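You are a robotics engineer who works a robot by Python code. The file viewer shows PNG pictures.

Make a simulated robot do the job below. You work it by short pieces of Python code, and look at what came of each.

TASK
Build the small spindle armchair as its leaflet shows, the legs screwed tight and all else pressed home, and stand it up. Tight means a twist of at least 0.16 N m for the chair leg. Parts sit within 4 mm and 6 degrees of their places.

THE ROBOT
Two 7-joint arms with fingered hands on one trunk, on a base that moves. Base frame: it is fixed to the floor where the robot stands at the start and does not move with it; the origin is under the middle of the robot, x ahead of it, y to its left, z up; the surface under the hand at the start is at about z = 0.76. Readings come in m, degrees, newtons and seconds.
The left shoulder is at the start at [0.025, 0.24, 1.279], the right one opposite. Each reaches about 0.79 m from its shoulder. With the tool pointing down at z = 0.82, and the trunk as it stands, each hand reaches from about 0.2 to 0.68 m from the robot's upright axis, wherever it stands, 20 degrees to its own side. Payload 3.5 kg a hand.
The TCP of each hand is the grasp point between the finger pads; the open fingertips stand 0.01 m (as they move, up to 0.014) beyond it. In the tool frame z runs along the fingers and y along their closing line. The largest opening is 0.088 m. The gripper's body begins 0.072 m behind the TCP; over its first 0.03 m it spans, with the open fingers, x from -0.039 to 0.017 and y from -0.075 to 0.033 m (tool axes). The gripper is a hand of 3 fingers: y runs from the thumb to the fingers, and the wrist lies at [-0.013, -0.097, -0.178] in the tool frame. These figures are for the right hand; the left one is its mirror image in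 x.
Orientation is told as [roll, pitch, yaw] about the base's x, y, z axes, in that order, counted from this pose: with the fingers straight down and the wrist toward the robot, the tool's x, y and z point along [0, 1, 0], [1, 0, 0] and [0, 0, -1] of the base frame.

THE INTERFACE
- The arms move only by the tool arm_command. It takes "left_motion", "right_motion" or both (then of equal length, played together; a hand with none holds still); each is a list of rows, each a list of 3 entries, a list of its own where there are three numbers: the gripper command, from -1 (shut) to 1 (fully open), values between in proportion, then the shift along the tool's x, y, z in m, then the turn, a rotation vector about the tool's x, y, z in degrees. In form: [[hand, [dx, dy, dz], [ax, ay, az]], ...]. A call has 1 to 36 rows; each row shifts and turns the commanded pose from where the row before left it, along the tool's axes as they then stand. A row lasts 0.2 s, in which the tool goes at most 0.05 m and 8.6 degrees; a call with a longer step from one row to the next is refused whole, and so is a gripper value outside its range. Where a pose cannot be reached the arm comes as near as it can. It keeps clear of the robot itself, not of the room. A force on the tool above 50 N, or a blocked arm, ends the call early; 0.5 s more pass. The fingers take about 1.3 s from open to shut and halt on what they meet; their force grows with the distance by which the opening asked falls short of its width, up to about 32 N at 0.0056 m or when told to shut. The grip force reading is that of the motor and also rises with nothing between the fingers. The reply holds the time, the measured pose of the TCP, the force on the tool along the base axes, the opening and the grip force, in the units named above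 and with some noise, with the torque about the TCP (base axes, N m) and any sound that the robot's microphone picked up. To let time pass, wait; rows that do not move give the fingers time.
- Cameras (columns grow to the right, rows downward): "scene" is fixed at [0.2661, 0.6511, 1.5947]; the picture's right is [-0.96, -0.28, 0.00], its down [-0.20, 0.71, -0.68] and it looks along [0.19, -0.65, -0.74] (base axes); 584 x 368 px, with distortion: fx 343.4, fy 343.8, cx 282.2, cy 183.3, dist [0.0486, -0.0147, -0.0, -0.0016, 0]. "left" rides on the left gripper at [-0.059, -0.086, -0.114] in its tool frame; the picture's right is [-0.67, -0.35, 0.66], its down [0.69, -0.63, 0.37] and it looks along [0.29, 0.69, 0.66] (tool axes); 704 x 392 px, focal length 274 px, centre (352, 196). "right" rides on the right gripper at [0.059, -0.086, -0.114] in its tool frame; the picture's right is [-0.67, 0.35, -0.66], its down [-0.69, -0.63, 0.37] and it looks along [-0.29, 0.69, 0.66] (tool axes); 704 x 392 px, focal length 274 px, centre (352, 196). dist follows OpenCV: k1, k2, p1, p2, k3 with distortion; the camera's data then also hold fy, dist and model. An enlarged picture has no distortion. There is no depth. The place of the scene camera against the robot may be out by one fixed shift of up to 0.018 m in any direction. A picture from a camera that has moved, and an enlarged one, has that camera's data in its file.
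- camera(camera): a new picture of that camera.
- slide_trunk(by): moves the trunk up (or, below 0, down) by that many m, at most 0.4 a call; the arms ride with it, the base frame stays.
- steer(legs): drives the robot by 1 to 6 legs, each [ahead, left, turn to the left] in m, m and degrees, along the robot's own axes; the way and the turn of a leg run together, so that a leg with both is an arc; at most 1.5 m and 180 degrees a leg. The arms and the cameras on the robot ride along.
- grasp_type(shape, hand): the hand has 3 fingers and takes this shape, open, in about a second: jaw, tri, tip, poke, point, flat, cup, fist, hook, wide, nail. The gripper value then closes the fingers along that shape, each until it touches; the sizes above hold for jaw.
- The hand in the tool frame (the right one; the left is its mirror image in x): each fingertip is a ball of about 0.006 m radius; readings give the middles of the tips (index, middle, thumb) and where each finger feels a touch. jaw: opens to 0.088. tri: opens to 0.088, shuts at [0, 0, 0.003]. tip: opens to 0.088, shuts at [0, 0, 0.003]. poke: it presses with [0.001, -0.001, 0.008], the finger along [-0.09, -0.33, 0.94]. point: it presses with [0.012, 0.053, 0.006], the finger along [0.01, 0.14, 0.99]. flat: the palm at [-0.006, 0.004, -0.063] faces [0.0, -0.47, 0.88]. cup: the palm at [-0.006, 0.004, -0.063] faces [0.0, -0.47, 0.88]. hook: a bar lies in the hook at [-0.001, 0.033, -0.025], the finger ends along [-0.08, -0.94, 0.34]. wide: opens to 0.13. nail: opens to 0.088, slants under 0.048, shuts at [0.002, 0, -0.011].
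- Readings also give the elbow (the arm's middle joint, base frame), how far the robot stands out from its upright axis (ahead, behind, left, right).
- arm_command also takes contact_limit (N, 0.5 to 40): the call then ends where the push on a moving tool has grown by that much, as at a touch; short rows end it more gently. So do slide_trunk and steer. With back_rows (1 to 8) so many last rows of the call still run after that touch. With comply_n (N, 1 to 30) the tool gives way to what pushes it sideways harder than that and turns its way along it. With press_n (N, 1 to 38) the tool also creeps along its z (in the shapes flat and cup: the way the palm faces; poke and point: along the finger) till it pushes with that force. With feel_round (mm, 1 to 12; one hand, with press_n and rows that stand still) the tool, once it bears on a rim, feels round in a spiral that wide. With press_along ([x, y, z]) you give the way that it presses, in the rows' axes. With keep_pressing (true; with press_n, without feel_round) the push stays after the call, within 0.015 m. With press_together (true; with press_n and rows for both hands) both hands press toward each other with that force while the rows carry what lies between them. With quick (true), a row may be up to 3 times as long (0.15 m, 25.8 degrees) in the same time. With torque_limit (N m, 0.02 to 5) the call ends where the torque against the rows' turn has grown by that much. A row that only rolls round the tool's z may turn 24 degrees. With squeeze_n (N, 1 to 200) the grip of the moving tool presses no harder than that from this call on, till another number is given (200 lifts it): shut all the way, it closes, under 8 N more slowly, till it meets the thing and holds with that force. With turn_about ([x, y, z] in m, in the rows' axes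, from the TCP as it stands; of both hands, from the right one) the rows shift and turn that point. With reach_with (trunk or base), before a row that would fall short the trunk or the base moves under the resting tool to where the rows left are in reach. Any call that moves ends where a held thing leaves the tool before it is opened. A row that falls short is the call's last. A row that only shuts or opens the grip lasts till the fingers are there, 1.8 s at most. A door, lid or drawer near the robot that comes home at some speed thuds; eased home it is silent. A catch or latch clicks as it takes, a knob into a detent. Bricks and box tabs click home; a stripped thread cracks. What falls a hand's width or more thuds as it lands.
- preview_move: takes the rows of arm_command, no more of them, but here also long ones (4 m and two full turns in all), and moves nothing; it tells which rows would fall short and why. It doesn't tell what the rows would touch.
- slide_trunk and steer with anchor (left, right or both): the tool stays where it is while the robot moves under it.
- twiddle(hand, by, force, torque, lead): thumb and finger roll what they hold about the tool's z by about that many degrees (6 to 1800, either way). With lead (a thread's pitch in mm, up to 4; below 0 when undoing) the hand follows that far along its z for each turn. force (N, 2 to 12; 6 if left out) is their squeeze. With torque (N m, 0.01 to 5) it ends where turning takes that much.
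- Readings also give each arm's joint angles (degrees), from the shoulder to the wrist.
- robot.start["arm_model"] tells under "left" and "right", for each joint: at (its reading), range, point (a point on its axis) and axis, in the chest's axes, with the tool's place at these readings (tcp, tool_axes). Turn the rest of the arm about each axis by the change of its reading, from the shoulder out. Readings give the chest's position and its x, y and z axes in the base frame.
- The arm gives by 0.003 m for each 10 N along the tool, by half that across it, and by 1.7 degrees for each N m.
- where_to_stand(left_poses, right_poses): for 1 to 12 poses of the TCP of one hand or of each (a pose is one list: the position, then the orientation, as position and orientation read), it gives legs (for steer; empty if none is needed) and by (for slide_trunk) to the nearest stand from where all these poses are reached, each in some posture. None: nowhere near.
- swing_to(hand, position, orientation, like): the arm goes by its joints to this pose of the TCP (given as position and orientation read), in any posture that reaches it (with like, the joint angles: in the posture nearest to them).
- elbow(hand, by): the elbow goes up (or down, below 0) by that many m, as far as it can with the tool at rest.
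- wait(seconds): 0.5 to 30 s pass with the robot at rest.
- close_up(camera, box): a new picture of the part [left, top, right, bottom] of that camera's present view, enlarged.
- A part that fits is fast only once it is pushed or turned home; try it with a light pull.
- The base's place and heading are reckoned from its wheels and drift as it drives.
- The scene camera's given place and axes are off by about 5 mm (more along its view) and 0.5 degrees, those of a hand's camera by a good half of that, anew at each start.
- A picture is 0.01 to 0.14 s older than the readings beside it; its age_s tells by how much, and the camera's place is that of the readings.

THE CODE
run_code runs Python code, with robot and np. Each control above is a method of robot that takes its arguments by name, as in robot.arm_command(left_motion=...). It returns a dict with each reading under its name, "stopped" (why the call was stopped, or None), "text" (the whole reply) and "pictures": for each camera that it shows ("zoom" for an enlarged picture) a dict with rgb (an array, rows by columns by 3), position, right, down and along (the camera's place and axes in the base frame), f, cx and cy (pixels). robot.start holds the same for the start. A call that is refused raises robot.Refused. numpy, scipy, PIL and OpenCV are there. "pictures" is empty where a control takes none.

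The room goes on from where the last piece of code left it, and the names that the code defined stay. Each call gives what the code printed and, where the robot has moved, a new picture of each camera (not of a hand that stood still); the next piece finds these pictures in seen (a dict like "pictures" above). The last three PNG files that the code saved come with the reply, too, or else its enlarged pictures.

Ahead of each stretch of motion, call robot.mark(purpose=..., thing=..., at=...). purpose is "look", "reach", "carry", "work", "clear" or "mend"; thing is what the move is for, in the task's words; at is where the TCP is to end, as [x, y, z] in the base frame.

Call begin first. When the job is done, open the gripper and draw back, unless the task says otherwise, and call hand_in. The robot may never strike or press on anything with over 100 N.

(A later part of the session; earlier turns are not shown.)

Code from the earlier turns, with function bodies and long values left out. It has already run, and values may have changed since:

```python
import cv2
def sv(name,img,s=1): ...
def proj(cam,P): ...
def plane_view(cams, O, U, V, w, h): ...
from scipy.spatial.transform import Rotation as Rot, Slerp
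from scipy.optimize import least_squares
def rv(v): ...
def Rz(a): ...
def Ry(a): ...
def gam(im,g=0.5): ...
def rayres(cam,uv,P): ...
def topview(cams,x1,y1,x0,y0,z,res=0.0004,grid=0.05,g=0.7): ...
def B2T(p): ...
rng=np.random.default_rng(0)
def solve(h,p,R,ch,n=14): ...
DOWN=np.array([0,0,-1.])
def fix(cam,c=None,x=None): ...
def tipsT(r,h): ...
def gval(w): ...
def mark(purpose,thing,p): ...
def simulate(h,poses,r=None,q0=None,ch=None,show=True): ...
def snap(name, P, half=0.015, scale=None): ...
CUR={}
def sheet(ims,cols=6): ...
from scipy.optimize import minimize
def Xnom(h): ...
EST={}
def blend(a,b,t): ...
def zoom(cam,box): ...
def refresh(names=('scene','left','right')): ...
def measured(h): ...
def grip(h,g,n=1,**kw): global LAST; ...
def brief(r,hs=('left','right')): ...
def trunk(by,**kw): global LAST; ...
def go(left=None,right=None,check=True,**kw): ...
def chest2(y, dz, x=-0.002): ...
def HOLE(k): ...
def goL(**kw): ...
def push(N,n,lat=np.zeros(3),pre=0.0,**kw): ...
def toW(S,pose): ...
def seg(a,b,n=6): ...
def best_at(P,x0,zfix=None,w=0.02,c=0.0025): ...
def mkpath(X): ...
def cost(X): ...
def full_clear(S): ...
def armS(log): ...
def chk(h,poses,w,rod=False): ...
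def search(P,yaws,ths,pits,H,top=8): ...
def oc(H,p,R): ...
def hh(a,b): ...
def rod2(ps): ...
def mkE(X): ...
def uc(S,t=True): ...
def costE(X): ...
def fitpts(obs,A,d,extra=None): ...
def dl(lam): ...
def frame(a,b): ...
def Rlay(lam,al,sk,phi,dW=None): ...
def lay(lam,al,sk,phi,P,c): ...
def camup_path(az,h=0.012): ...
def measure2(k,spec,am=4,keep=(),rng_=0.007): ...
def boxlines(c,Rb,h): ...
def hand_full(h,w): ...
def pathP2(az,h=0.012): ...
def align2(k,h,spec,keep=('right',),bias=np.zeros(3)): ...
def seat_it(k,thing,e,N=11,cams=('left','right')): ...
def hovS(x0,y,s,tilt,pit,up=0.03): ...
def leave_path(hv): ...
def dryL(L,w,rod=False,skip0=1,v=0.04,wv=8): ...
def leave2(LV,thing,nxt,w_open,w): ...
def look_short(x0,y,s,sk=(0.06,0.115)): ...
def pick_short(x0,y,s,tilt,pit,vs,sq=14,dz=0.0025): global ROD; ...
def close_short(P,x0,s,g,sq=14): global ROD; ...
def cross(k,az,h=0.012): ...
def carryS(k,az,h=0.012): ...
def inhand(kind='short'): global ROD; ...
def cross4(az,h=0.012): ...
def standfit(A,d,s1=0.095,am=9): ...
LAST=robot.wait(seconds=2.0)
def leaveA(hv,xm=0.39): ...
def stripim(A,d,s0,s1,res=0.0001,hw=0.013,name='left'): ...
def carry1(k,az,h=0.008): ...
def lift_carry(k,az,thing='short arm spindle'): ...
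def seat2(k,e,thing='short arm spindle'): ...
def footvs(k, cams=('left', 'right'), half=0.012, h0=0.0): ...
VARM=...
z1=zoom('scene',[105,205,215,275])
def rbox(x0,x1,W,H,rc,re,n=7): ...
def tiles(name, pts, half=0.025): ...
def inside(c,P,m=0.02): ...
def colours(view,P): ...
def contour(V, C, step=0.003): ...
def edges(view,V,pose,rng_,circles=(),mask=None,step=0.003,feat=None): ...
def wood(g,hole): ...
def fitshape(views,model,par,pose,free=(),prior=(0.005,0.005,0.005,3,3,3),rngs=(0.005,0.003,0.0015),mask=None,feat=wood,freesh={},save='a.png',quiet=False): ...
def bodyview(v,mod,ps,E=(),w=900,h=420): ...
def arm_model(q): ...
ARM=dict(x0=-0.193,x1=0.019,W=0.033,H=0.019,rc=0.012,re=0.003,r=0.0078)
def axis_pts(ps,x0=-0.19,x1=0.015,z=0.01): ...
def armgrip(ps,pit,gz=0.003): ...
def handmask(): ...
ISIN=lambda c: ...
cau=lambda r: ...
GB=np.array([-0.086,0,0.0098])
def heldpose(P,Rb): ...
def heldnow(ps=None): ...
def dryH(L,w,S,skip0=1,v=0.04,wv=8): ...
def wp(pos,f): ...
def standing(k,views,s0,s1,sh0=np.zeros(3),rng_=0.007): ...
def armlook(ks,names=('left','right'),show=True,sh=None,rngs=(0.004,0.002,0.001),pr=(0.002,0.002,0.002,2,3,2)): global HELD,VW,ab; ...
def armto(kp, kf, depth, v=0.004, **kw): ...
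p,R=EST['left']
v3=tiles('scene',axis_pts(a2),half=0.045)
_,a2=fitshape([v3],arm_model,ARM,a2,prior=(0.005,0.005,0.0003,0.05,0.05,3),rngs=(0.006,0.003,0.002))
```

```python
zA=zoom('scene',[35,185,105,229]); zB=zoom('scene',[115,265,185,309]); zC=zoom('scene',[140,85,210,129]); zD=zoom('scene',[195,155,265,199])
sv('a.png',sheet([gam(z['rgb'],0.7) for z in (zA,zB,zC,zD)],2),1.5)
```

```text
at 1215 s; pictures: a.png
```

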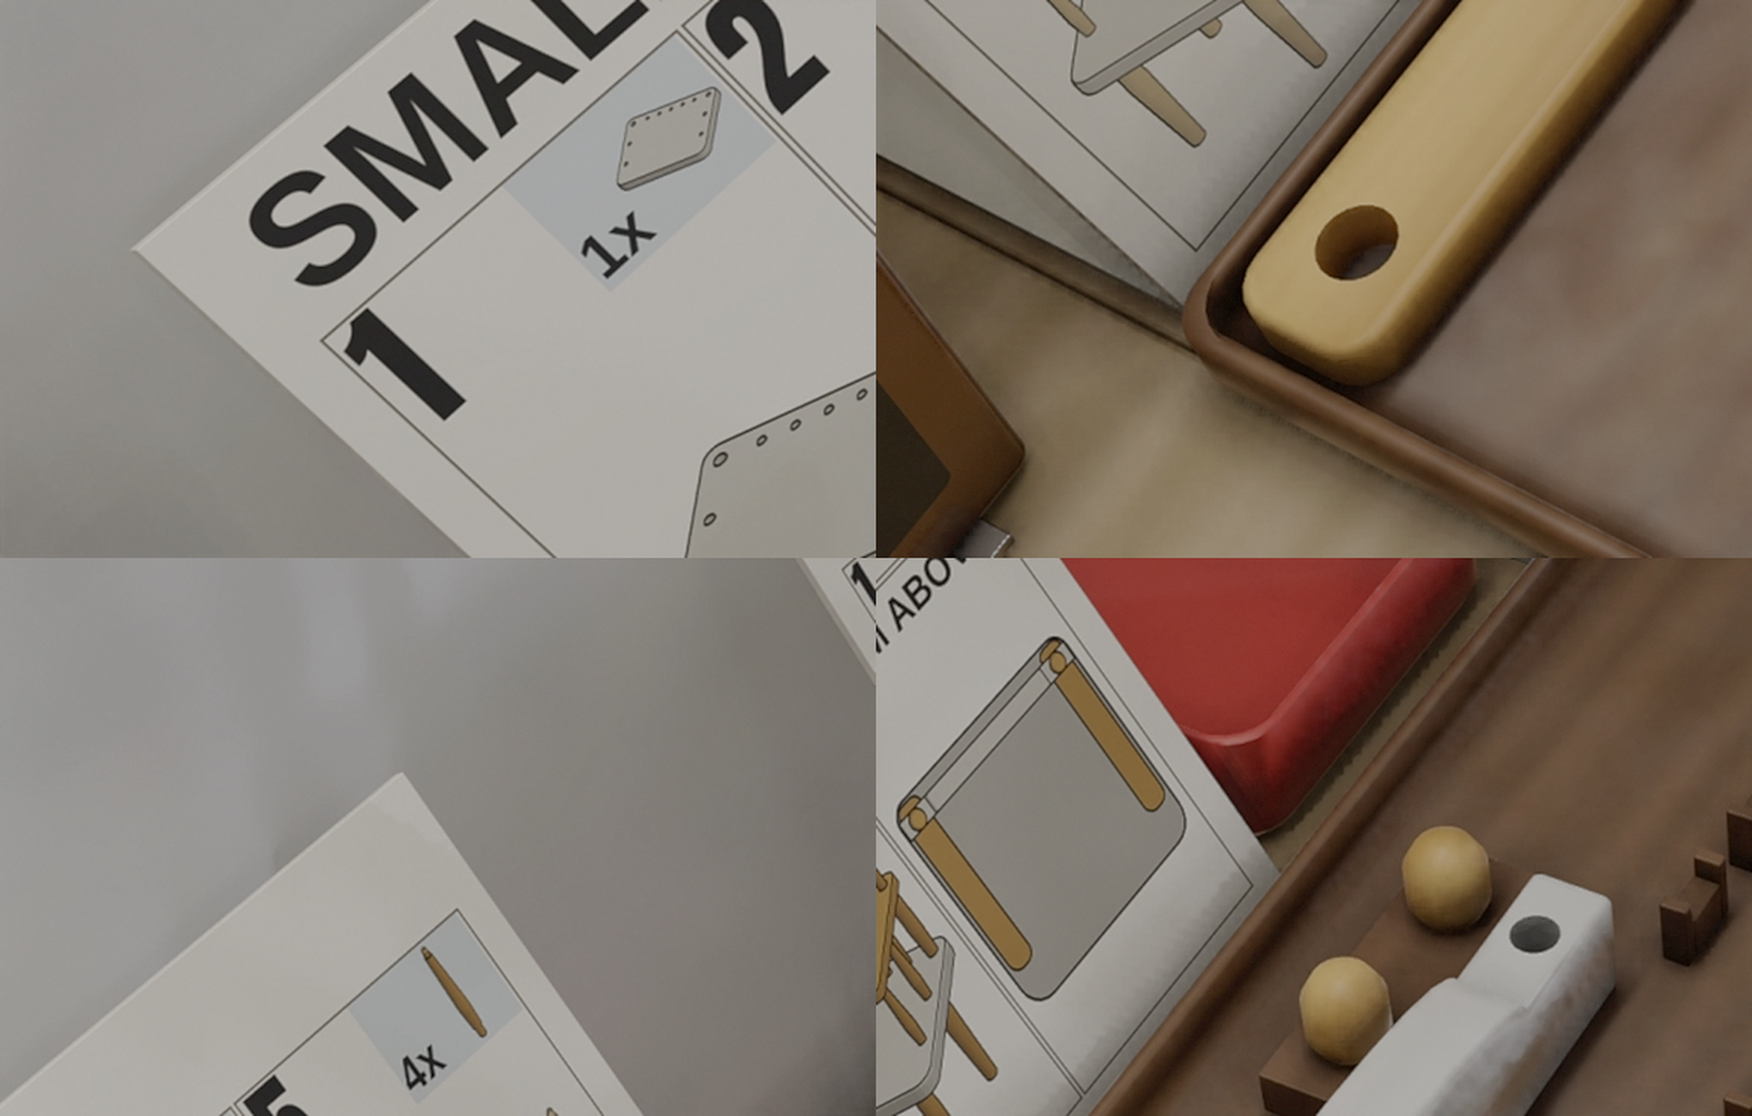

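```python
ob=[(fix(zA),(321/1.5,340/1.5)),(fix(zB),((1196-876)/1.5,249/1.5)),(fix(zC),(458/1.5,(909-558)/1.5)),(fix(zD),((1252-876)/1.5,(886-558)/1.5))]
def rect(x):
    x0,y0_,w_,h_,lean,yaw=x; u=Rz(yaw)@np.array([0,-1.,0]); v=Rz(yaw)@np.array([np.sin(np.radians(lean)),0,np.cos(np.radians(lean))]); O=np.array([x0,y0_,0.774])
    return [O+h_*v,O,O+h_*v+w_*u,O+w_*u]
s=least_squares(lambda x:np.concatenate([rayres(c,uv,P) for (c,uv),P in zip(ob,rect(x))])*1000,[0.655,0.45,0.37,0.2,20,0]); print(s.x,np.round(s.fun,1))
LX,LL=s.x[0],s.x[4]
def leaf_clear(S): return (((LX-S[:,0])*np.cos(np.radians(LL))+(S[:,2]-0.774)*np.sin(np.radians(LL)))-S[:,3]).min()
def rim_clear(S,top=0.776): return (np.hypot(S[:,0]-0.6455,S[:,2]-(top-0.003))-0.003-S[:,3]).min()
H_=hand_full('left',0.04); print(np.round(H_[H_[:,1]>0.012]*1000))
```

```text
[ 0.655   0.4507  0.4004  0.2622 29.7319  0.1013] [ 0.1 -0.1 -0.1  0.1 -0.1  0.   0.1 -0. ]
[[ -6.  26.   2.   8.]
 [ -6.  29.  -2.   8.]
 [ -6.  31.  -7.   8.]
 [ -6.  34. -12.   8.]
 [ -6.  37. -16.   8.]
 [ -6.  37. -16.   9.]
 [ -6.  37. -22.   9.]
 [ -6.  37. -29.   9.]
 [ -6.  37. -36.   9.]
 [ -6.  38. -42.   9.]
 [ -6.  38. -42.  11.]
 [ -6.  34. -50.  11.]
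 [ -6.  30. -58.  11.]
 [ -6.  26. -67.  11.]
 [ -6.  22. -75.  11.]
 [ 11.  26.   2.   8.]
 [ 11.  29.  -2.   8.]
 [ 11.  31.  -7.   8.]
 [ 11.  34. -12.   8.]
 [ 11.  37. -16.   8.]
 [ 11.  37. -16.   9.]
 [ 11.  37. -22.   9.]
 [ 11.  37. -29.   9.]
 [ 11.  37. -36.   9.]
 [ 11.  38. -42.   9.]
 [ 11.  38. -42.  11.]
 [ 11.  34. -50.  11.]
 [ 11.  30. -58.  11.]
 [ 11.  26. -67.  11.]
 [ 11.  22. -75.  11.]
 [  2.  16. -78.  20.]]
at 1215 s; pictures: none, as the robot has not moved
```

```python
cA=fix(VARM[0]); zS=zoom('scene',[215,140,285,184]); cS=fix(zS)
ims=[]
for c in (cA,cS):
    im=gam(plane_view([c],np.array([0.675,0.09,0.775]),np.array([0,-0.0002,0]),np.array([-0.0002,0,0]),500,300),0.55).copy()
    for x in np.arange(0.62,0.675,0.005): v_=int((0.675-x)/0.0002); cv2.line(im,(0,v_),(25,v_),(0,255,255),1); cv2.putText(im,f"{x:.3f}",(27,v_+4),0,0.35,(0,255,255),1)
    ims.append(im); print(c['position'],(0.648-c['position'][0])/(c['position'][2]-0.775))
sv('a.png',np.hstack(ims),1.7)
tC,Rc=Xnom('right'); pr,Rr0=measured('right'); Cr=pr+Rr0@tC; print(Cr,(Rr0@Rc)[:,2])
key={'P1':HOLE('hP1')+[0,0,0.25],'P2':HOLE('hP2')+[0,0,0.25],'P2k':HOLE('hP2')+[0,-0.02,0.30],'front_hi':HOLE('hP1')+[-0.19,0,0.24],'front_lo':HOLE('hP1')+[-0.19,0,0.11],'A2':HOLE('hA2')+[0,0,0.02]}
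im=gam(CUR['right']['rgb'],0.7).copy()
for (yw,pt),col in (((0,0),(255,0,0)),((22,8),(0,255,0)),((30,15),(0,255,255))):
    Rn=Rz(yw)@Rz(38)@Ry(-pt)@Rz(-38)@Rr0; cam=dict(position=Cr,right=(Rn@Rc)[:,0],down=(Rn@Rc)[:,1],along=(Rn@Rc)[:,2],f=274,cx=352,cy=196)
    q=proj(cam,np.array(list(key.values()))); print(yw,pt,np.round(Cr-Rn@tC,3),dict(zip(key,np.round(q).astype(int).tolist())))
    for a in q: cv2.circle(im,(int(a[0]),int(a[1])),4,col,-1)
sv('b.png',im,1.5)
```

```text
[0.4578 0.0968 0.9363] 1.1790094420979538
[0.1531 0.6667 1.5965] 0.6023905252113055
[ 0.2375 -0.6204  1.1544] [ 0.9121  0.3424 -0.2257]
0 0 [ 0.378 -0.587  1.098] {'P1': [299, -23], 'P2': [402, 82], 'P2k': [449, 59], 'front_hi': [160, -211], 'front_lo': [79, -76], 'A2': [79, 25]}
22 8 [ 0.358 -0.531  1.117] {'P1': [352, 113], 'P2': [444, 190], 'P2k': [490, 170], 'front_hi': [270, 20], 'front_lo': [202, 91], 'A2': [183, 153]}
30 15 [ 0.346 -0.512  1.134] {'P1': [354, 165], 'P2': [450, 237], 'P2k': [494, 216], 'front_hi': [278, 86], 'front_lo': [212, 150], 'A2': [189, 209]}
at 1215 s; pictures: a.png, b.png
```

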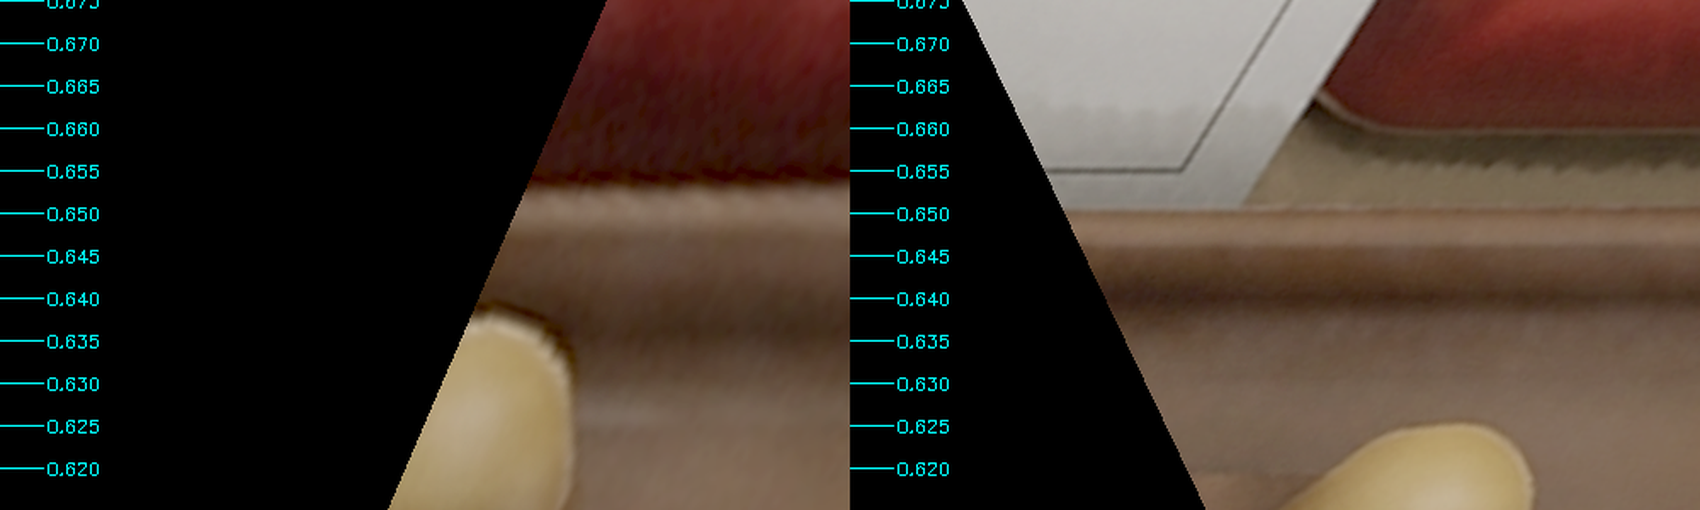

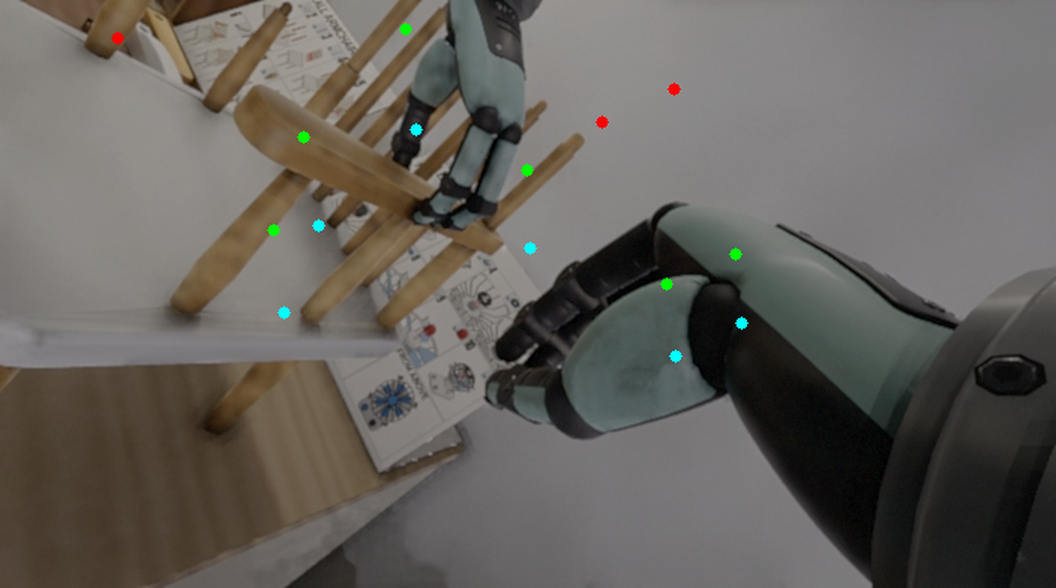

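```python
free=np.ones((392,704),np.uint8); cv2.fillPoly(free,[np.array([[325,235],[352,200],[430,140],[452,132],[520,148],[640,205],[680,180],[704,176],[704,392],[580,392],[490,275],[385,297],[322,270]])],0); free[[0,-1]]=0; free[:,[0,-1]]=0
DT=cv2.distanceTransform(free,cv2.DIST_L2,3)
KP=np.array([HOLE('hP1')+[0,0.02,0.26],HOLE('hP1')+[0,0,0.29],HOLE('hP2')+[0,-0.022,0.23],HOLE('hP2')+[0,-0.01,0.29],HOLE('hS3')+[0,0,0.29],HOLE('hP1')+[-0.12,0,0.24],HOLE('hP1')+[-0.19,0,0.12],HOLE('hA2')+[0,0,0.04],HOLE('hP1')+[0,0,0.12]])
EXTRA=[('armR',np.array([-0.084,-0.122,0.118]),np.array([0.107,0.018,0.009]))]
cands=[]
for i in range(4000):
    w_=rng.uniform(-40,40,3); dp=rng.uniform(-0.03,0.03,3); Rn=rv(w_)@Rr0; C=Cr+dp; M=Rn@Rc
    q=proj(dict(position=C,right=M[:,0],down=M[:,1],along=M[:,2],f=274,cx=352,cy=196),KP)
    if q.min()<0 or q[:,0].max()>703 or q[:,1].max()>391: continue
    m=DT[q[:,1].astype(int),q[:,0].astype(int)].min()
    if m>22: cands.append((np.linalg.norm(w_)+np.linalg.norm(dp)*300,m,w_,dp,(C-Rn@tC,Rn)))
cands.sort(key=lambda a:a[0])
for c in cands[:6]:
    ps=c[4]; q_,lg=simulate('right',[blend((pr,Rr0),ps,f) for f in (0.33,0.66,1)],show=False)
    print(round(c[0]),round(c[1]),np.round(c[2]),np.round(ps[0],3),'clear',full_clear(toW(hand_full('right',0.003),ps)),'err',round(lg[-1][0],4),'margin',round(lg[-1][1]),'elbow',np.round(lg[-1][3],2))
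```

```text
31 31 [24. -1.  5.] [ 0.376 -0.566  1.102] clear ('armR_', 91) err 0.0 margin 11 elbow [-0.03 -0.76  1.11]
32 26 [23. 10.  5.] [ 0.343 -0.549  1.088] clear ('armR_', 71) err 0.0 margin 10 elbow [-0.04 -0.76  1.15]
38 28 [29. 10.  3.] [ 0.378 -0.568  1.086] clear ('armR_', 91) err 0.0 margin 5 elbow [-0.01 -0.77  1.14]
39 25 [28. 16. -1.] [ 0.361 -0.541  1.102] clear ('armR_', 67) err 0.0 margin 12 elbow [-0.02 -0.77  1.18]
39 31 [29. 16. 10.] [ 0.352 -0.545  1.085] clear ('armR_', 67) err 0.0 margin 3 elbow [-0.01 -0.77  1.14]
40 40 [27. 13. -1.] [ 0.358 -0.552  1.12 ] clear ('armR_', 84) err 0.0 margin 12 elbow [-0.04 -0.77  1.18]
at 1215 s; pictures: none, as the robot has not moved
```

```python
RVIEW=cands[0][4]
a2=(np.array([0.6205,0.4388,0.7652]),Rz(89.7)); tg=armgrip(a2,-10); print(tg[0])
for dz in (-0.12,-0.16,-0.2):
    o=[a for a in solve('left',tg[0],tg[1],chest2(-0.2331,dz),n=12) if a[1][5]<0]; print(dz,[(np.round(a[1]).astype(int).tolist(),np.round(a[3],2).tolist()) for a in o[:2]])
p,R=EST['left']; mid=(np.array([0.53,0.30,1.04]),tg[1])
def wp(pos,f): return (np.array(pos,float),blend((p,R),mid,f)[1])
LV=[(p+[-0.003,0,0.04],R),wp([0.40,-0.36,1.15],0.03),wp([0.39,-0.19,1.16],0.15),wp([0.44,0.05,1.12],0.55),mid]
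lg=dryL(LV,0.046,skip0=2); print(np.round(lg[-1][5]))
qq,lg2=simulate('left',[(mid[0]-[0,0,0.16],mid[1]),(tg[0]+[-0.01,0,0.05],tg[1]),tg],q0=lg[-1][5],ch=chest2(-0.2331,-0.16))
qq,lg3=simulate('right',[(pr-[0,0,0.16],Rr0)],ch=chest2(-0.2331,-0.16)); print(lg3[-1][3])
```

```text
[0.6205 0.3503 0.7776]
-0.12 [([49, 46, 13, 41, 56, -68, -14], [0.27, 0.19, 0.96]), ([55, 64, -43, 41, 94, -48, -7], [0.26, 0.23, 1.01])]
-0.16 [([49, 46, 20, 51, 55, -80, -8], [0.27, 0.2, 0.91]), ([84, 27, 105, 52, -23, -74, -56], [0.37, 0.09, 0.99])]
-0.2 [([51, 45, 26, 58, 55, -91, -4], [0.29, 0.19, 0.87]), ([54, 41, 36, 58, 47, -94, -9], [0.3, 0.18, 0.86])]
left hand ('armR_', 43) [43, 66, 96, 76, 64, 69, 65, 79, 100, 127, 159, 191, 224, 259, 293, 282, 270, 259, 249, 242]
left err 0.0000 margin 14 body 0.108 low elbow [0.1465 0.2887 1.2388] q end [ 51.  91. -49.  84.  96. -58.  25.]
    room clearance of forearm (0.372, array([0.4329, 0.2821, 1.2173]), 'table')
   forearm ('hP1_', 136)
   every row is in reach 22 hands 85
[ 51.  91. -49.  84.  96. -58.  25.]
left err 0.0002 margin 46 body 0.213 low elbow [0.2503 0.254  0.9974] q end [ 56.  72. -46.  51.  96. -51.   1.]
    room clearance of forearm (0.11, array([0.5234, 0.3323, 0.9549]), 'table')
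right err 0.0001 margin 14 body 0.228 low elbow [-0.0323 -0.7601  1.0259] q end [-41.  74.  51. 130. 133. -39. -29.]
    room clearance of forearm (0.106, array([-0.0323, -0.7601,  1.0259]), 'sofa')
[-0.0323 -0.7601  1.0259]
at 1215 s; pictures: scene
```

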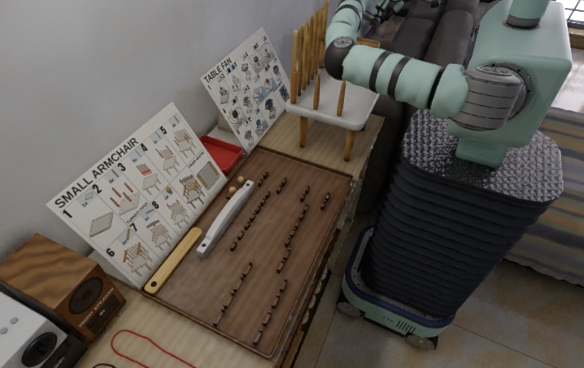

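```python
p,R=EST['left']; mark('clear','armrest',LV[0][0])
go(left=[(p-[0,0,0.002],R)],v=0.003,quiet=True); brief(LAST,['left']); grip('left',gval(0.05),n=1)
mark('reach','second armrest',tg[0]); goL(left=LV,gl=gval(0.046),smooth=1,v=0.04,w=8); assert not LAST['stopped']
trunk(-0.16); brief(LAST,['left','right'])
```

```text
t 1215.7 stopped: None | trunk [-0.283, 0.172]
  left T [ 0.4422 -0.4453  1.0806] rpy [ 15.4  -0.7 -91.1] F [ 0.6  0.1 -2.6] M [ 0.04 -0.01  0.01] w 0.023 grip 22.2 q [92, 10, -61, 78, 94, -72, 9]
     touch [[-0.0049, 0.0154, 0.0034], [0.0081, 0.0151, 0.0027], [-0.0016, -0.0177, 0.0018]]
t 1217.1 stopped: None | trunk [-0.283, 0.172]
  left T [ 0.4408 -0.4434  1.0798] rpy [ 15.3  -0.8 -91.1] F [ 0.3  0.7 -0.6] mean [ 0.38 -0.43 -0.73] M [ 0.03 -0.04 -0.02] w 0.0504 grip 0.0 q [92, 10, -61, 78, 94, -72, 9]
     tips [[-0.0049, 0.0318, 0.004], [0.0095, 0.0311, 0.0041], [0.0002, -0.0317, 0.0026]]
t 1222.6 stopped: None | trunk [-0.283, 0.172]
  left T [0.5293 0.301  1.0399] rpy [ 9.9 -0.1 -0.4] F [-0.3  0.4 -0.7] M [ 0.01 -0.03  0.03] w 0.0454 grip 0.1 q [51, 91, -50, 85, 95, -58, 26]
   off target left [-1.   0.7  0.3] mm [ 0.  -0.1 -0. ] elbow [0.1409 0.2868 1.24  ]
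chest [ 0.0545 -0.2321  1.0379] None
t 1225.1 stopped: None | trunk [-0.123, 0.332]
  left T [0.528  0.3003 0.8824] rpy [10.2 -0.3 -0.2] F [-0.1 -0.4 -1.4] M [-0.01  0.02 -0.02] w 0.0454 grip 0.1 q [39, 112, -36, 99, 102, -46, 26]
  right T [ 0.3748 -0.5846  0.9388] rpy [  0.1 -30.3  37.3] F [ 0.4 -0.6  0. ] M [ 0.01  0.02 -0.01] w 0.0028 grip 0.1 q [-26, 61, 56, 134, 128, -58, -12]
at 1225 s; pictures: scene, right, left
```

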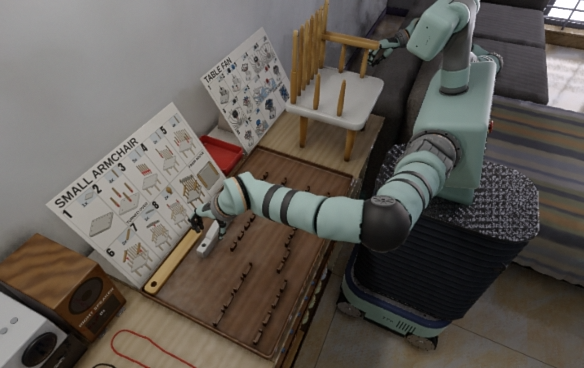

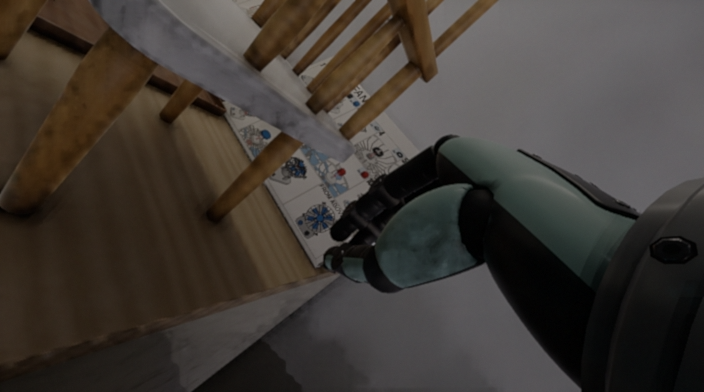

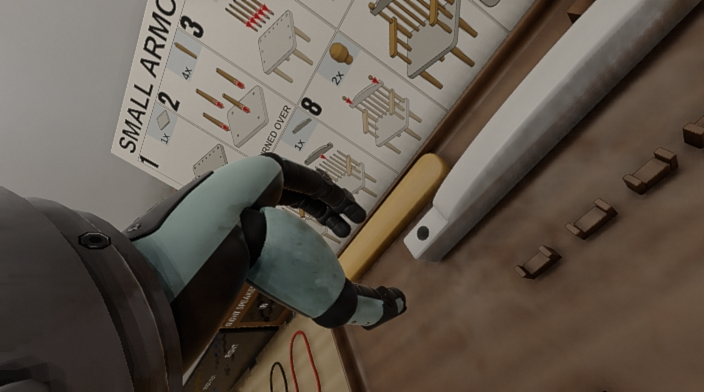

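```python
print('right elbow',B2T(np.array(LAST['right_elbow'])))
for h in ('left','right'): EST[h]=measured(h)
refresh(); VCR=[tiles('left',[np.array([0.564,y_,0.79]) for y_ in np.linspace(0.32,0.03,14)],half=0.035)]
hv=(tg[0]+[-0.004,0,0.032],tg[1]); p,R=EST['left']
goL(left=[(np.array([0.60,0.345,0.845]),tg[1]),hv],v=0.03,smooth=1,hold=1)
vl=tiles('left',axis_pts(a2),half=0.035); _,a2b=fitshape([vl],arm_model,ARM,a2,prior=(0.004,0.004,0.0015,0.2,0.4,2),rngs=(0.005,0.003,0.0015)); print(a2b[0],Rot.from_matrix(a2b[1]).as_euler('xyz',degrees=True),a2b[0]+a2b[1]@GB)
VCR.append(tiles('left',[np.array([0.564,y_,0.79]) for y_ in np.linspace(0.32,0.15,8)],half=0.03))
c=vl['tiles']; im=gam(plane_view(c,np.array([0.675,0.36,0.777]),np.array([0,-0.0002,0]),np.array([-0.0002,0,0]),700,420),0.6).copy()
for x in np.arange(0.595,0.675,0.005): v_=int((0.675-x)/0.0002); cv2.line(im,(0,v_),(25,v_),(0,255,255),1); cv2.putText(im,f"{x:.3f}",(27,v_+4),0,0.35,(0,255,255),1)
sv('b.png',im,1.5)
```

```text
right elbow [-0.0192 -0.7439  0.9407]
t 1226.9 stopped: None | trunk [-0.123, 0.332]
  left T [0.6174 0.3503 0.807 ] rpy [ 9.6  0.2 -0.4] F [ 0.2 -0.2 -0.7] M [ 0.01 -0.01  0.01] w 0.0454 grip 0.1 q [51, 81, -32, 65, 95, -59, 9]
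   off target left [ 1.6  0.7 -2.6] mm [-0.4  0.2 -0. ] elbow [0.2368 0.2763 0.9985]
   left n 143 med mm 0.01 sh [0. 0. 0.]
[0.6196 0.4423 0.7672] [-0.0858 -0.0385 89.8223] [0.6193 0.3563 0.7769]
at 1227 s; pictures: scene, left, a.png, b.png
```

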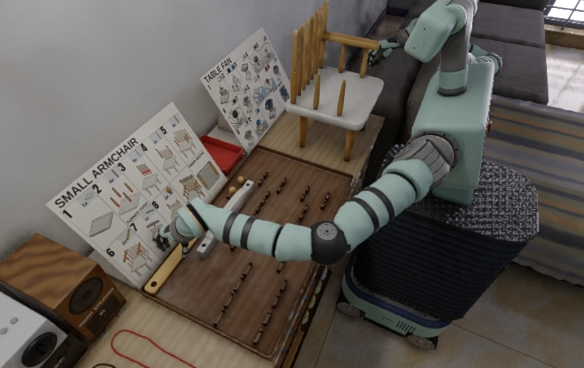

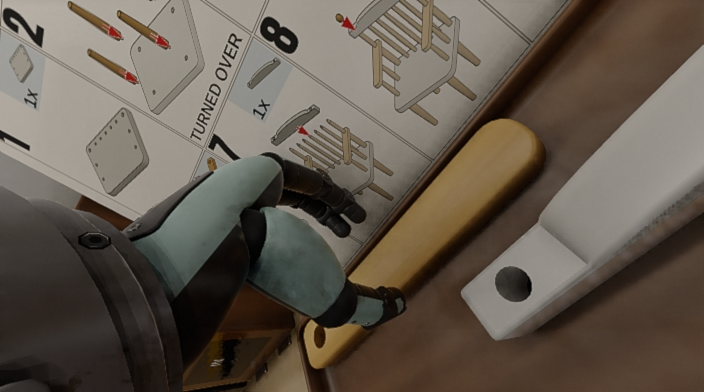

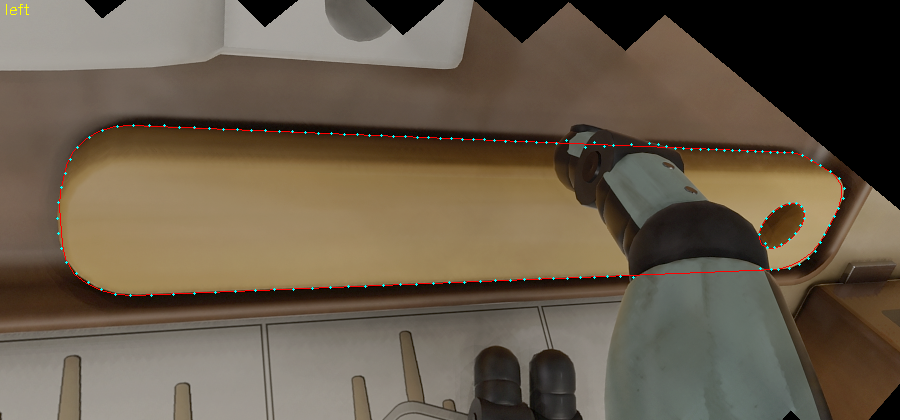

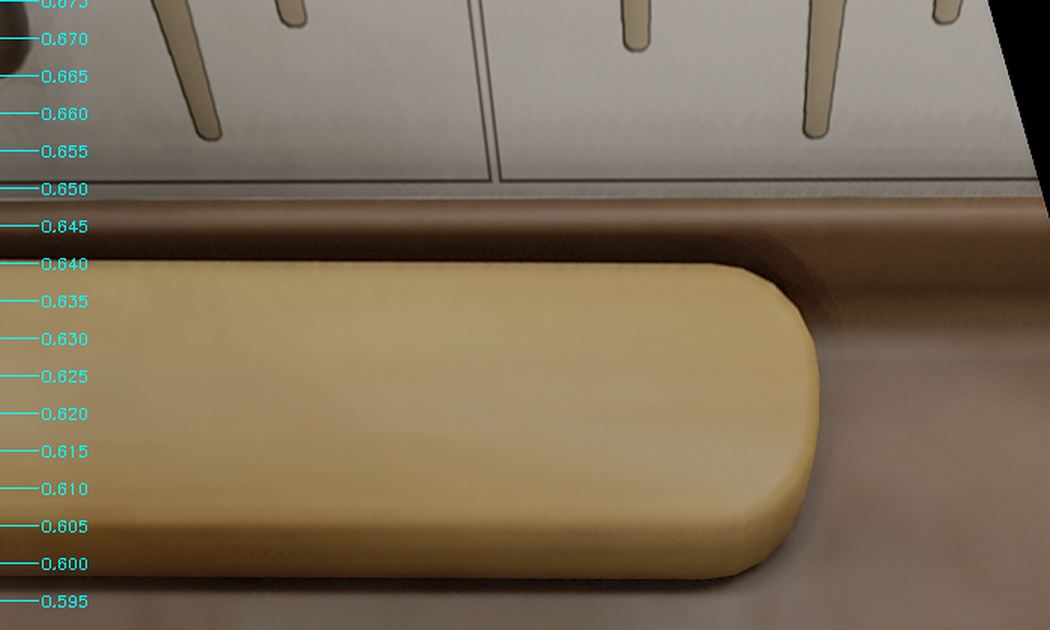

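```python
a2=(a2b[0].copy(),Rz(89.8)); tg=armgrip(a2,-10); R=tg[1]; tips=np.array(LAST['left_fingertips']); print(tips,tg[0])
off=(R@tips[:2].mean(0)); xh=0.6432-off[0]; zh=0.7842-(R@tips[0])[2]; print(xh,zh)
w1=(np.array([xh,tg[0][1],zh+0.009]),R); w2=(np.array([xh,tg[0][1],zh]),R)
go(left=[w1],v=0.007,quiet=True); go(left=[w2],v=0.003,contact_limit=2,hold=1,quiet=True); EST['left']=measured('left'); brief(LAST,['left']); print(np.round(tipsT(LAST,'left'),4))
refresh(('left',)); sv('b.png',gam(snap('left',tipsT(LAST,'left')[0],half=0.035)['rgb'],0.6),1.5)
```

```text
[[-0.0049  0.0295  0.0029]
 [ 0.0085  0.0293  0.0032]
 [ 0.     -0.0295  0.0015]] [0.6197 0.3538 0.7796]
0.6137921426547885 0.7879068185543033
t 1229.2 stopped: stopped in row 4 (left hand): the force on the tool changed by as much as was asked; the commanded pose now lies on the row's line, as far along as the tool got | trunk [-0.122, 0.333]
  left T [0.6126 0.3538 0.793 ] rpy [10.  -0.3 -0.3] F [ 1.2  0.4 -0.6] M [-0.01 -0.01 -0.01] w 0.0456 grip 0.1 q [49, 81, -32, 66, 94, -56, 9]
  + stopped in row 4 (left hand) the force on the tool changed by as much as was asked; the commanded pose now lies on the row's line, as far along as the tool got
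   off target left [-1.2  0.1  5.3] mm [-0.1 -0.2 -0.2] elbow [0.2301 0.28   0.995 ]
t 1229.2 stopped: stopped in row 4 (left hand): the force on the tool changed by as much as was asked; the commanded pose now lies on the row's line, as far along as the tool got | trunk [-0.122, 0.333]
  left T [0.6126 0.3538 0.793 ] rpy [10.  -0.3 -0.3] F [ 1.2  0.4 -0.6] M [-0.01 -0.01 -0.01] w 0.0456 grip 0.1 q [49, 81, -32, 66, 94, -56, 9]
  + stopped in row 4 (left hand) the force on the tool changed by as much as was asked; the commanded pose now lies on the row's line, as far along as the tool got
[[0.642  0.3493 0.7894]
 [0.6419 0.3626 0.7915]
 [0.5831 0.3542 0.7914]]
at 1229 s; pictures: scene, left, b.png
```

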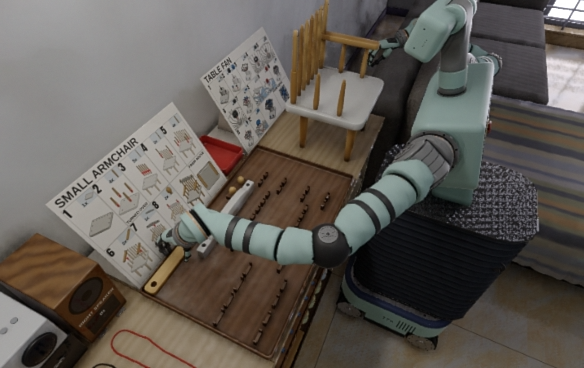

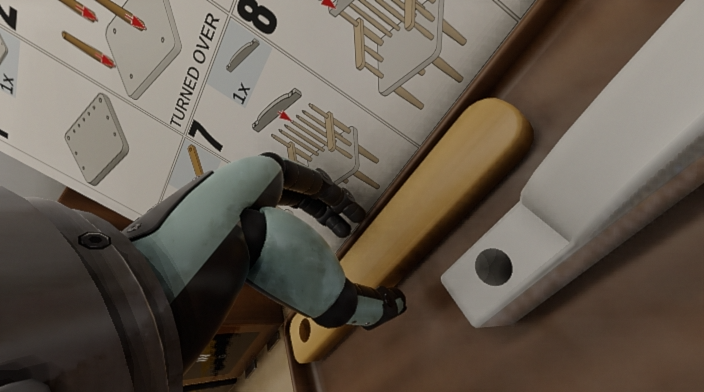

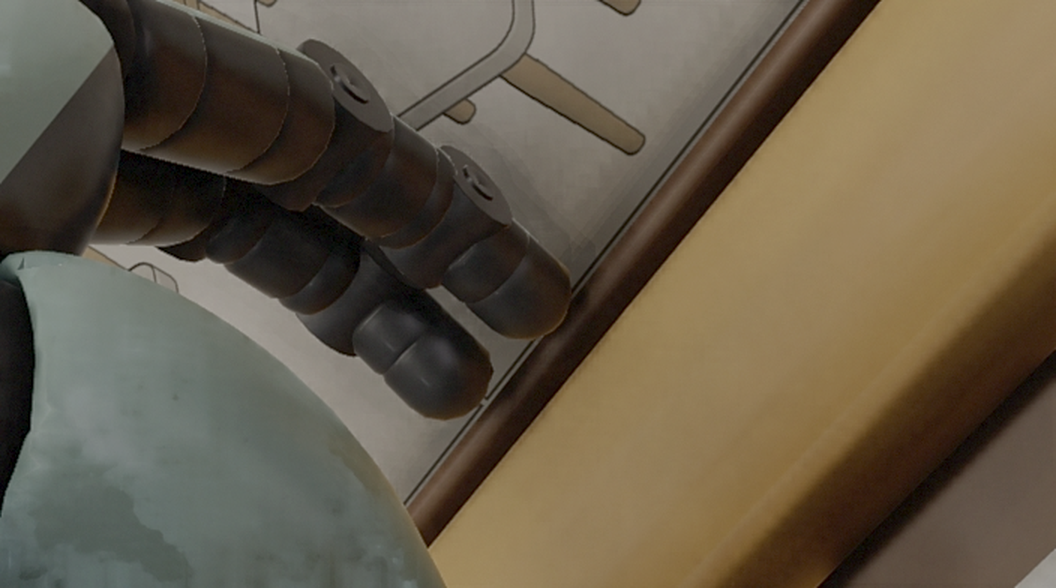

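```python
vv=np.array([np.sin(np.radians(LL)),0,np.cos(np.radians(LL))]); uu=np.array([0,-1.,0]); res_=0.0004
O=np.array([LX,0.345,0.774])+vv*0.10
ref=plane_view([fix(z1)],O,uu*res_,-vv*res_,260,250).astype(np.float32).mean(2)
cl=[fix(CUR['left'])]
hp=lambda a:cv2.GaussianBlur(a,(0,0),1.2)-cv2.GaussianBlur(a,(0,0),6)
def rectL(x): return plane_view(cl,O+x/1000,uu*res_,-vv*res_,260,250).astype(np.float32).mean(2)
def cost(x):
    a=rectL(x); m=cv2.erode(((a>60)&(ref>40)).astype(np.uint8)|cv2.morphologyEx((a>60).astype(np.uint8),cv2.MORPH_CLOSE,np.ones((9,9),np.uint8))*(ref>20),np.ones((15,15),np.uint8))>0
    return -np.corrcoef(hp(a)[m],hp(ref)[m])[0,1]
best=min((cost(np.array([a,b,c],float)),a,b,c) for a in range(-6,3,2) for b in range(0,8,2) for c in range(-4,7,2)); x=np.array(best[1:],float)
s=minimize(cost,x,method='Nelder-Mead',options=dict(initial_simplex=x+np.r_[[[0,0,0]],np.eye(3)])); print(best,s.x,s.fun)
sv('a.png',np.hstack([ref,rectL(s.x)]),2.5)
LXh=LX+s.x[0]/1000-s.x[2]/1000*np.tan(np.radians(LL)); print('leaflet x at z=.774',LXh)
S=toW(hand_full('left',0.0456),EST['left']); c=((LXh-S[:,0])*np.cos(np.radians(LL))+(S[:,2]-0.774)*np.sin(np.radians(LL)))-S[:,3]; print(c.min(),hand_full('left',0.0456)[c.argmin()])
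```

```text
(np.float64(-0.8836747266190265), -4, 4, 0) [-2.2544  4.2482 -0.8497] -0.985774022200343
leaflet x at z=.774 0.6532683390022376
0.009837339185780137 [-0.006   0.0386 -0.016   0.009 ]
at 1229 s; pictures: a.png
```

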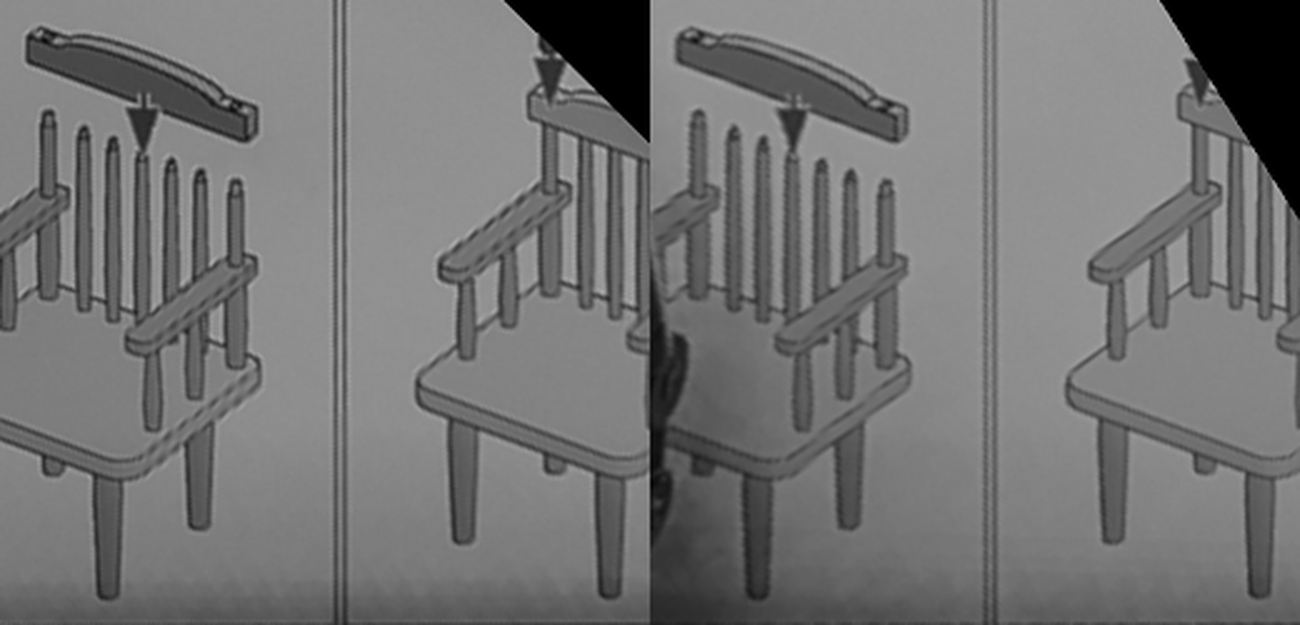

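```python
p,R=EST['left']
go(left=[(p+[0.0028,0,-0.001],R),(p+[0.0028,0,-0.0062],R)],v=0.002,contact_limit=2.2,hold=1,quiet=True); EST['left']=measured('left'); brief(LAST,['left']); print(np.round(tipsT(LAST,'left'),4))
refresh(('left',)); sv('b.png',gam(snap('left',tipsT(LAST,'left')[0],half=0.035)['rgb'],0.6),1.5)
```

```text
t 1231.0 stopped: stopped in row 7 (left hand): the force on the tool changed by as much as was asked; the commanded pose now lies on the row's line, as far along as the tool got | trunk [-0.122, 0.333]
  left T [0.6175 0.3534 0.7903] rpy [10.  -0.4 -0.3] F [ 1.4 -0.7  2.7] M [ 0.01 -0.05 -0.01] w 0.0462 grip 0.1 q [50, 80, -32, 65, 94, -56, 8]
     touch [[-0.0057, 0.0273, 0.0069], None, None]
  + stopped in row 7 (left hand) the force on the tool changed by as much as was asked; the commanded pose now lies on the row's line, as far along as the tool got
   off target left [ 1.4 -0.5  3.2] mm [-0.  -0.1  0. ] elbow [0.2341 0.2763 0.9922]
t 1231.0 stopped: stopped in row 7 (left hand): the force on the tool changed by as much as was asked; the commanded pose now lies on the row's line, as far along as the tool got | trunk [-0.122, 0.333]
  left T [0.6175 0.3534 0.7903] rpy [10.  -0.4 -0.3] F [ 1.4 -0.7  2.7] M [ 0.01 -0.05 -0.01] w 0.0462 grip 0.1 q [50, 80, -32, 65, 94, -56, 8]
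     touch [[-0.0057, 0.0273, 0.0069], None, None]
  + stopped in row 7 (left hand) the force on the tool changed by as much as was asked; the commanded pose now lies on the row's line, as far along as the tool got
[[0.6485 0.3488 0.7857]
 [0.6468 0.3622 0.7888]
 [0.5874 0.3545 0.7875]]
at 1231 s; pictures: scene, left, b.png
```

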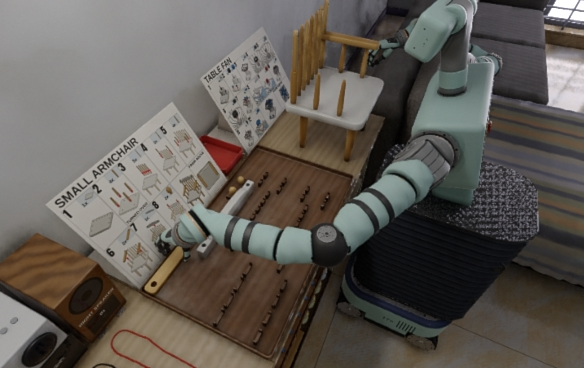

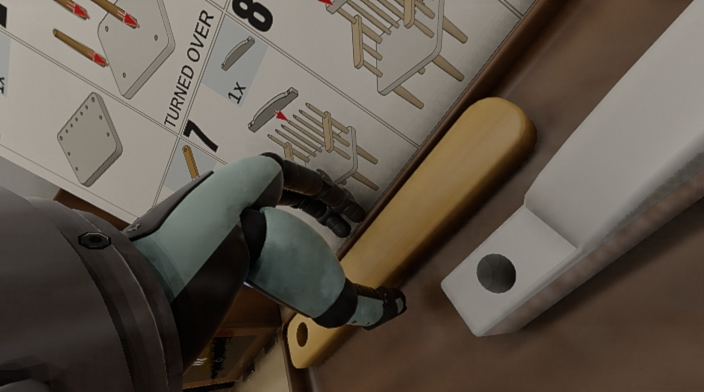

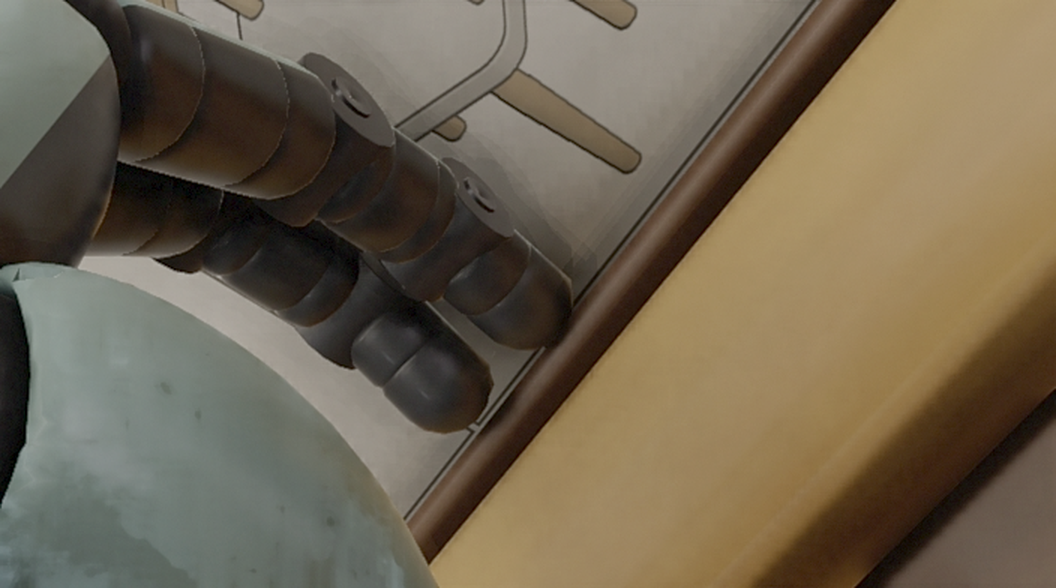

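```python
p,R=EST['left']; x1=p[0]-0.0105; mark('reach','second armrest',[x1-0.014,p[1],0.78])
go(left=[(p+[0,0,0.004],R),(np.array([x1,p[1]+0.004,p[2]+0.0045]),R)],v=0.004,quiet=True)
EST['left']=measured('left'); p,R=EST['left']; print(np.round(tipsT(LAST,'left'),4))
go(left=[(p-[0,0,0.006],R)],v=0.0015,contact_limit=1.8,quiet=True); EST['left']=measured('left'); brief(LAST,['left']); print(np.round(tipsT(LAST,'left'),4))
p,R=EST['left']
go(left=[(p-[0.015,0,0],R)],v=0.0022,press_n=2,press_along=[float(x) for x in R.T@DOWN],quiet=True); EST['left']=measured('left'); brief(LAST,['left']); print(np.round(tipsT(LAST,'left'),4))
refresh(('left',)); a2c=(a2[0]-[0.012,0,0],a2[1])
vl=tiles('left',axis_pts(a2c),half=0.035); _,a2b=fitshape([vl],arm_model,ARM,a2c,prior=(0.008,0.004,0.0005,0.2,0.4,5),rngs=(0.012,0.006,0.003,0.0015)); print(a2b[0],Rot.from_matrix(a2b[1]).as_euler('xyz',degrees=True),a2b[0]+a2b[1]@GB)
```

```text
[[0.6358 0.3529 0.7901]
 [0.6366 0.366  0.7925]
 [0.5771 0.3581 0.7912]]
t 1233.5 stopped: stopped in row 5 (left hand): the force on the tool changed by as much as was asked; the commanded pose now lies on the row's line, as far along as the tool got | trunk [-0.122, 0.333]
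  left T [0.605  0.3566 0.7907] rpy [ 9.9 -0.3 -0.3] F [ 0.7 -0.1  0.6] M [ 0.01 -0.03 -0.02] w 0.0459 grip 0.1 q [47, 82, -31, 67, 95, -55, 8]
     touch [[-0.0059, 0.0287, 0.0093], None, None]
  + stopped in row 5 (left hand) the force on the tool changed by as much as was asked; the commanded pose now lies on the row's line, as far along as the tool got
   off target left [-1.1 -0.8  3.4] mm [ 0.   0.  -0.1] elbow [0.2233 0.2817 0.9957]
t 1233.5 stopped: stopped in row 5 (left hand): the force on the tool changed by as much as was asked; the commanded pose now lies on the row's line, as far along as the tool got | trunk [-0.122, 0.333]
  left T [0.605  0.3566 0.7907] rpy [ 9.9 -0.3 -0.3] F [ 0.7 -0.1  0.6] M [ 0.01 -0.03 -0.02] w 0.0459 grip 0.1 q [47, 82, -31, 67, 95, -55, 8]
     touch [[-0.0059, 0.0287, 0.0093], None, None]
  + stopped in row 5 (left hand) the force on the tool changed by as much as was asked; the commanded pose now lies on the row's line, as far along as the tool got
[[0.6336 0.3523 0.7868]
 [0.6343 0.3654 0.7892]
 [0.5749 0.3576 0.788 ]]
t 1235.6 stopped: None | trunk [-0.122, 0.333]
  left T [0.5916 0.3568 0.7902] rpy [10.  -0.5 -0.2] F [1.6 1.1 3.3] M [-0.03 -0.12  0.  ] w 0.0459 grip 0.1 q [43, 85, -30, 71, 95, -53, 10]
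     touch [[-0.0051, 0.03, 0.0086], None, None]
[[0.6203 0.3526 0.7864]
 [0.621  0.3657 0.7888]
 [0.5616 0.3578 0.7873]]
   left n 92 med mm 0.14 sh [0. 0. 0.]
[0.609  0.4427 0.7674] [-0.0545  0.0079 87.8244] [0.6058 0.3567 0.7772]
at 1236 s; pictures: scene, left, a.png
```

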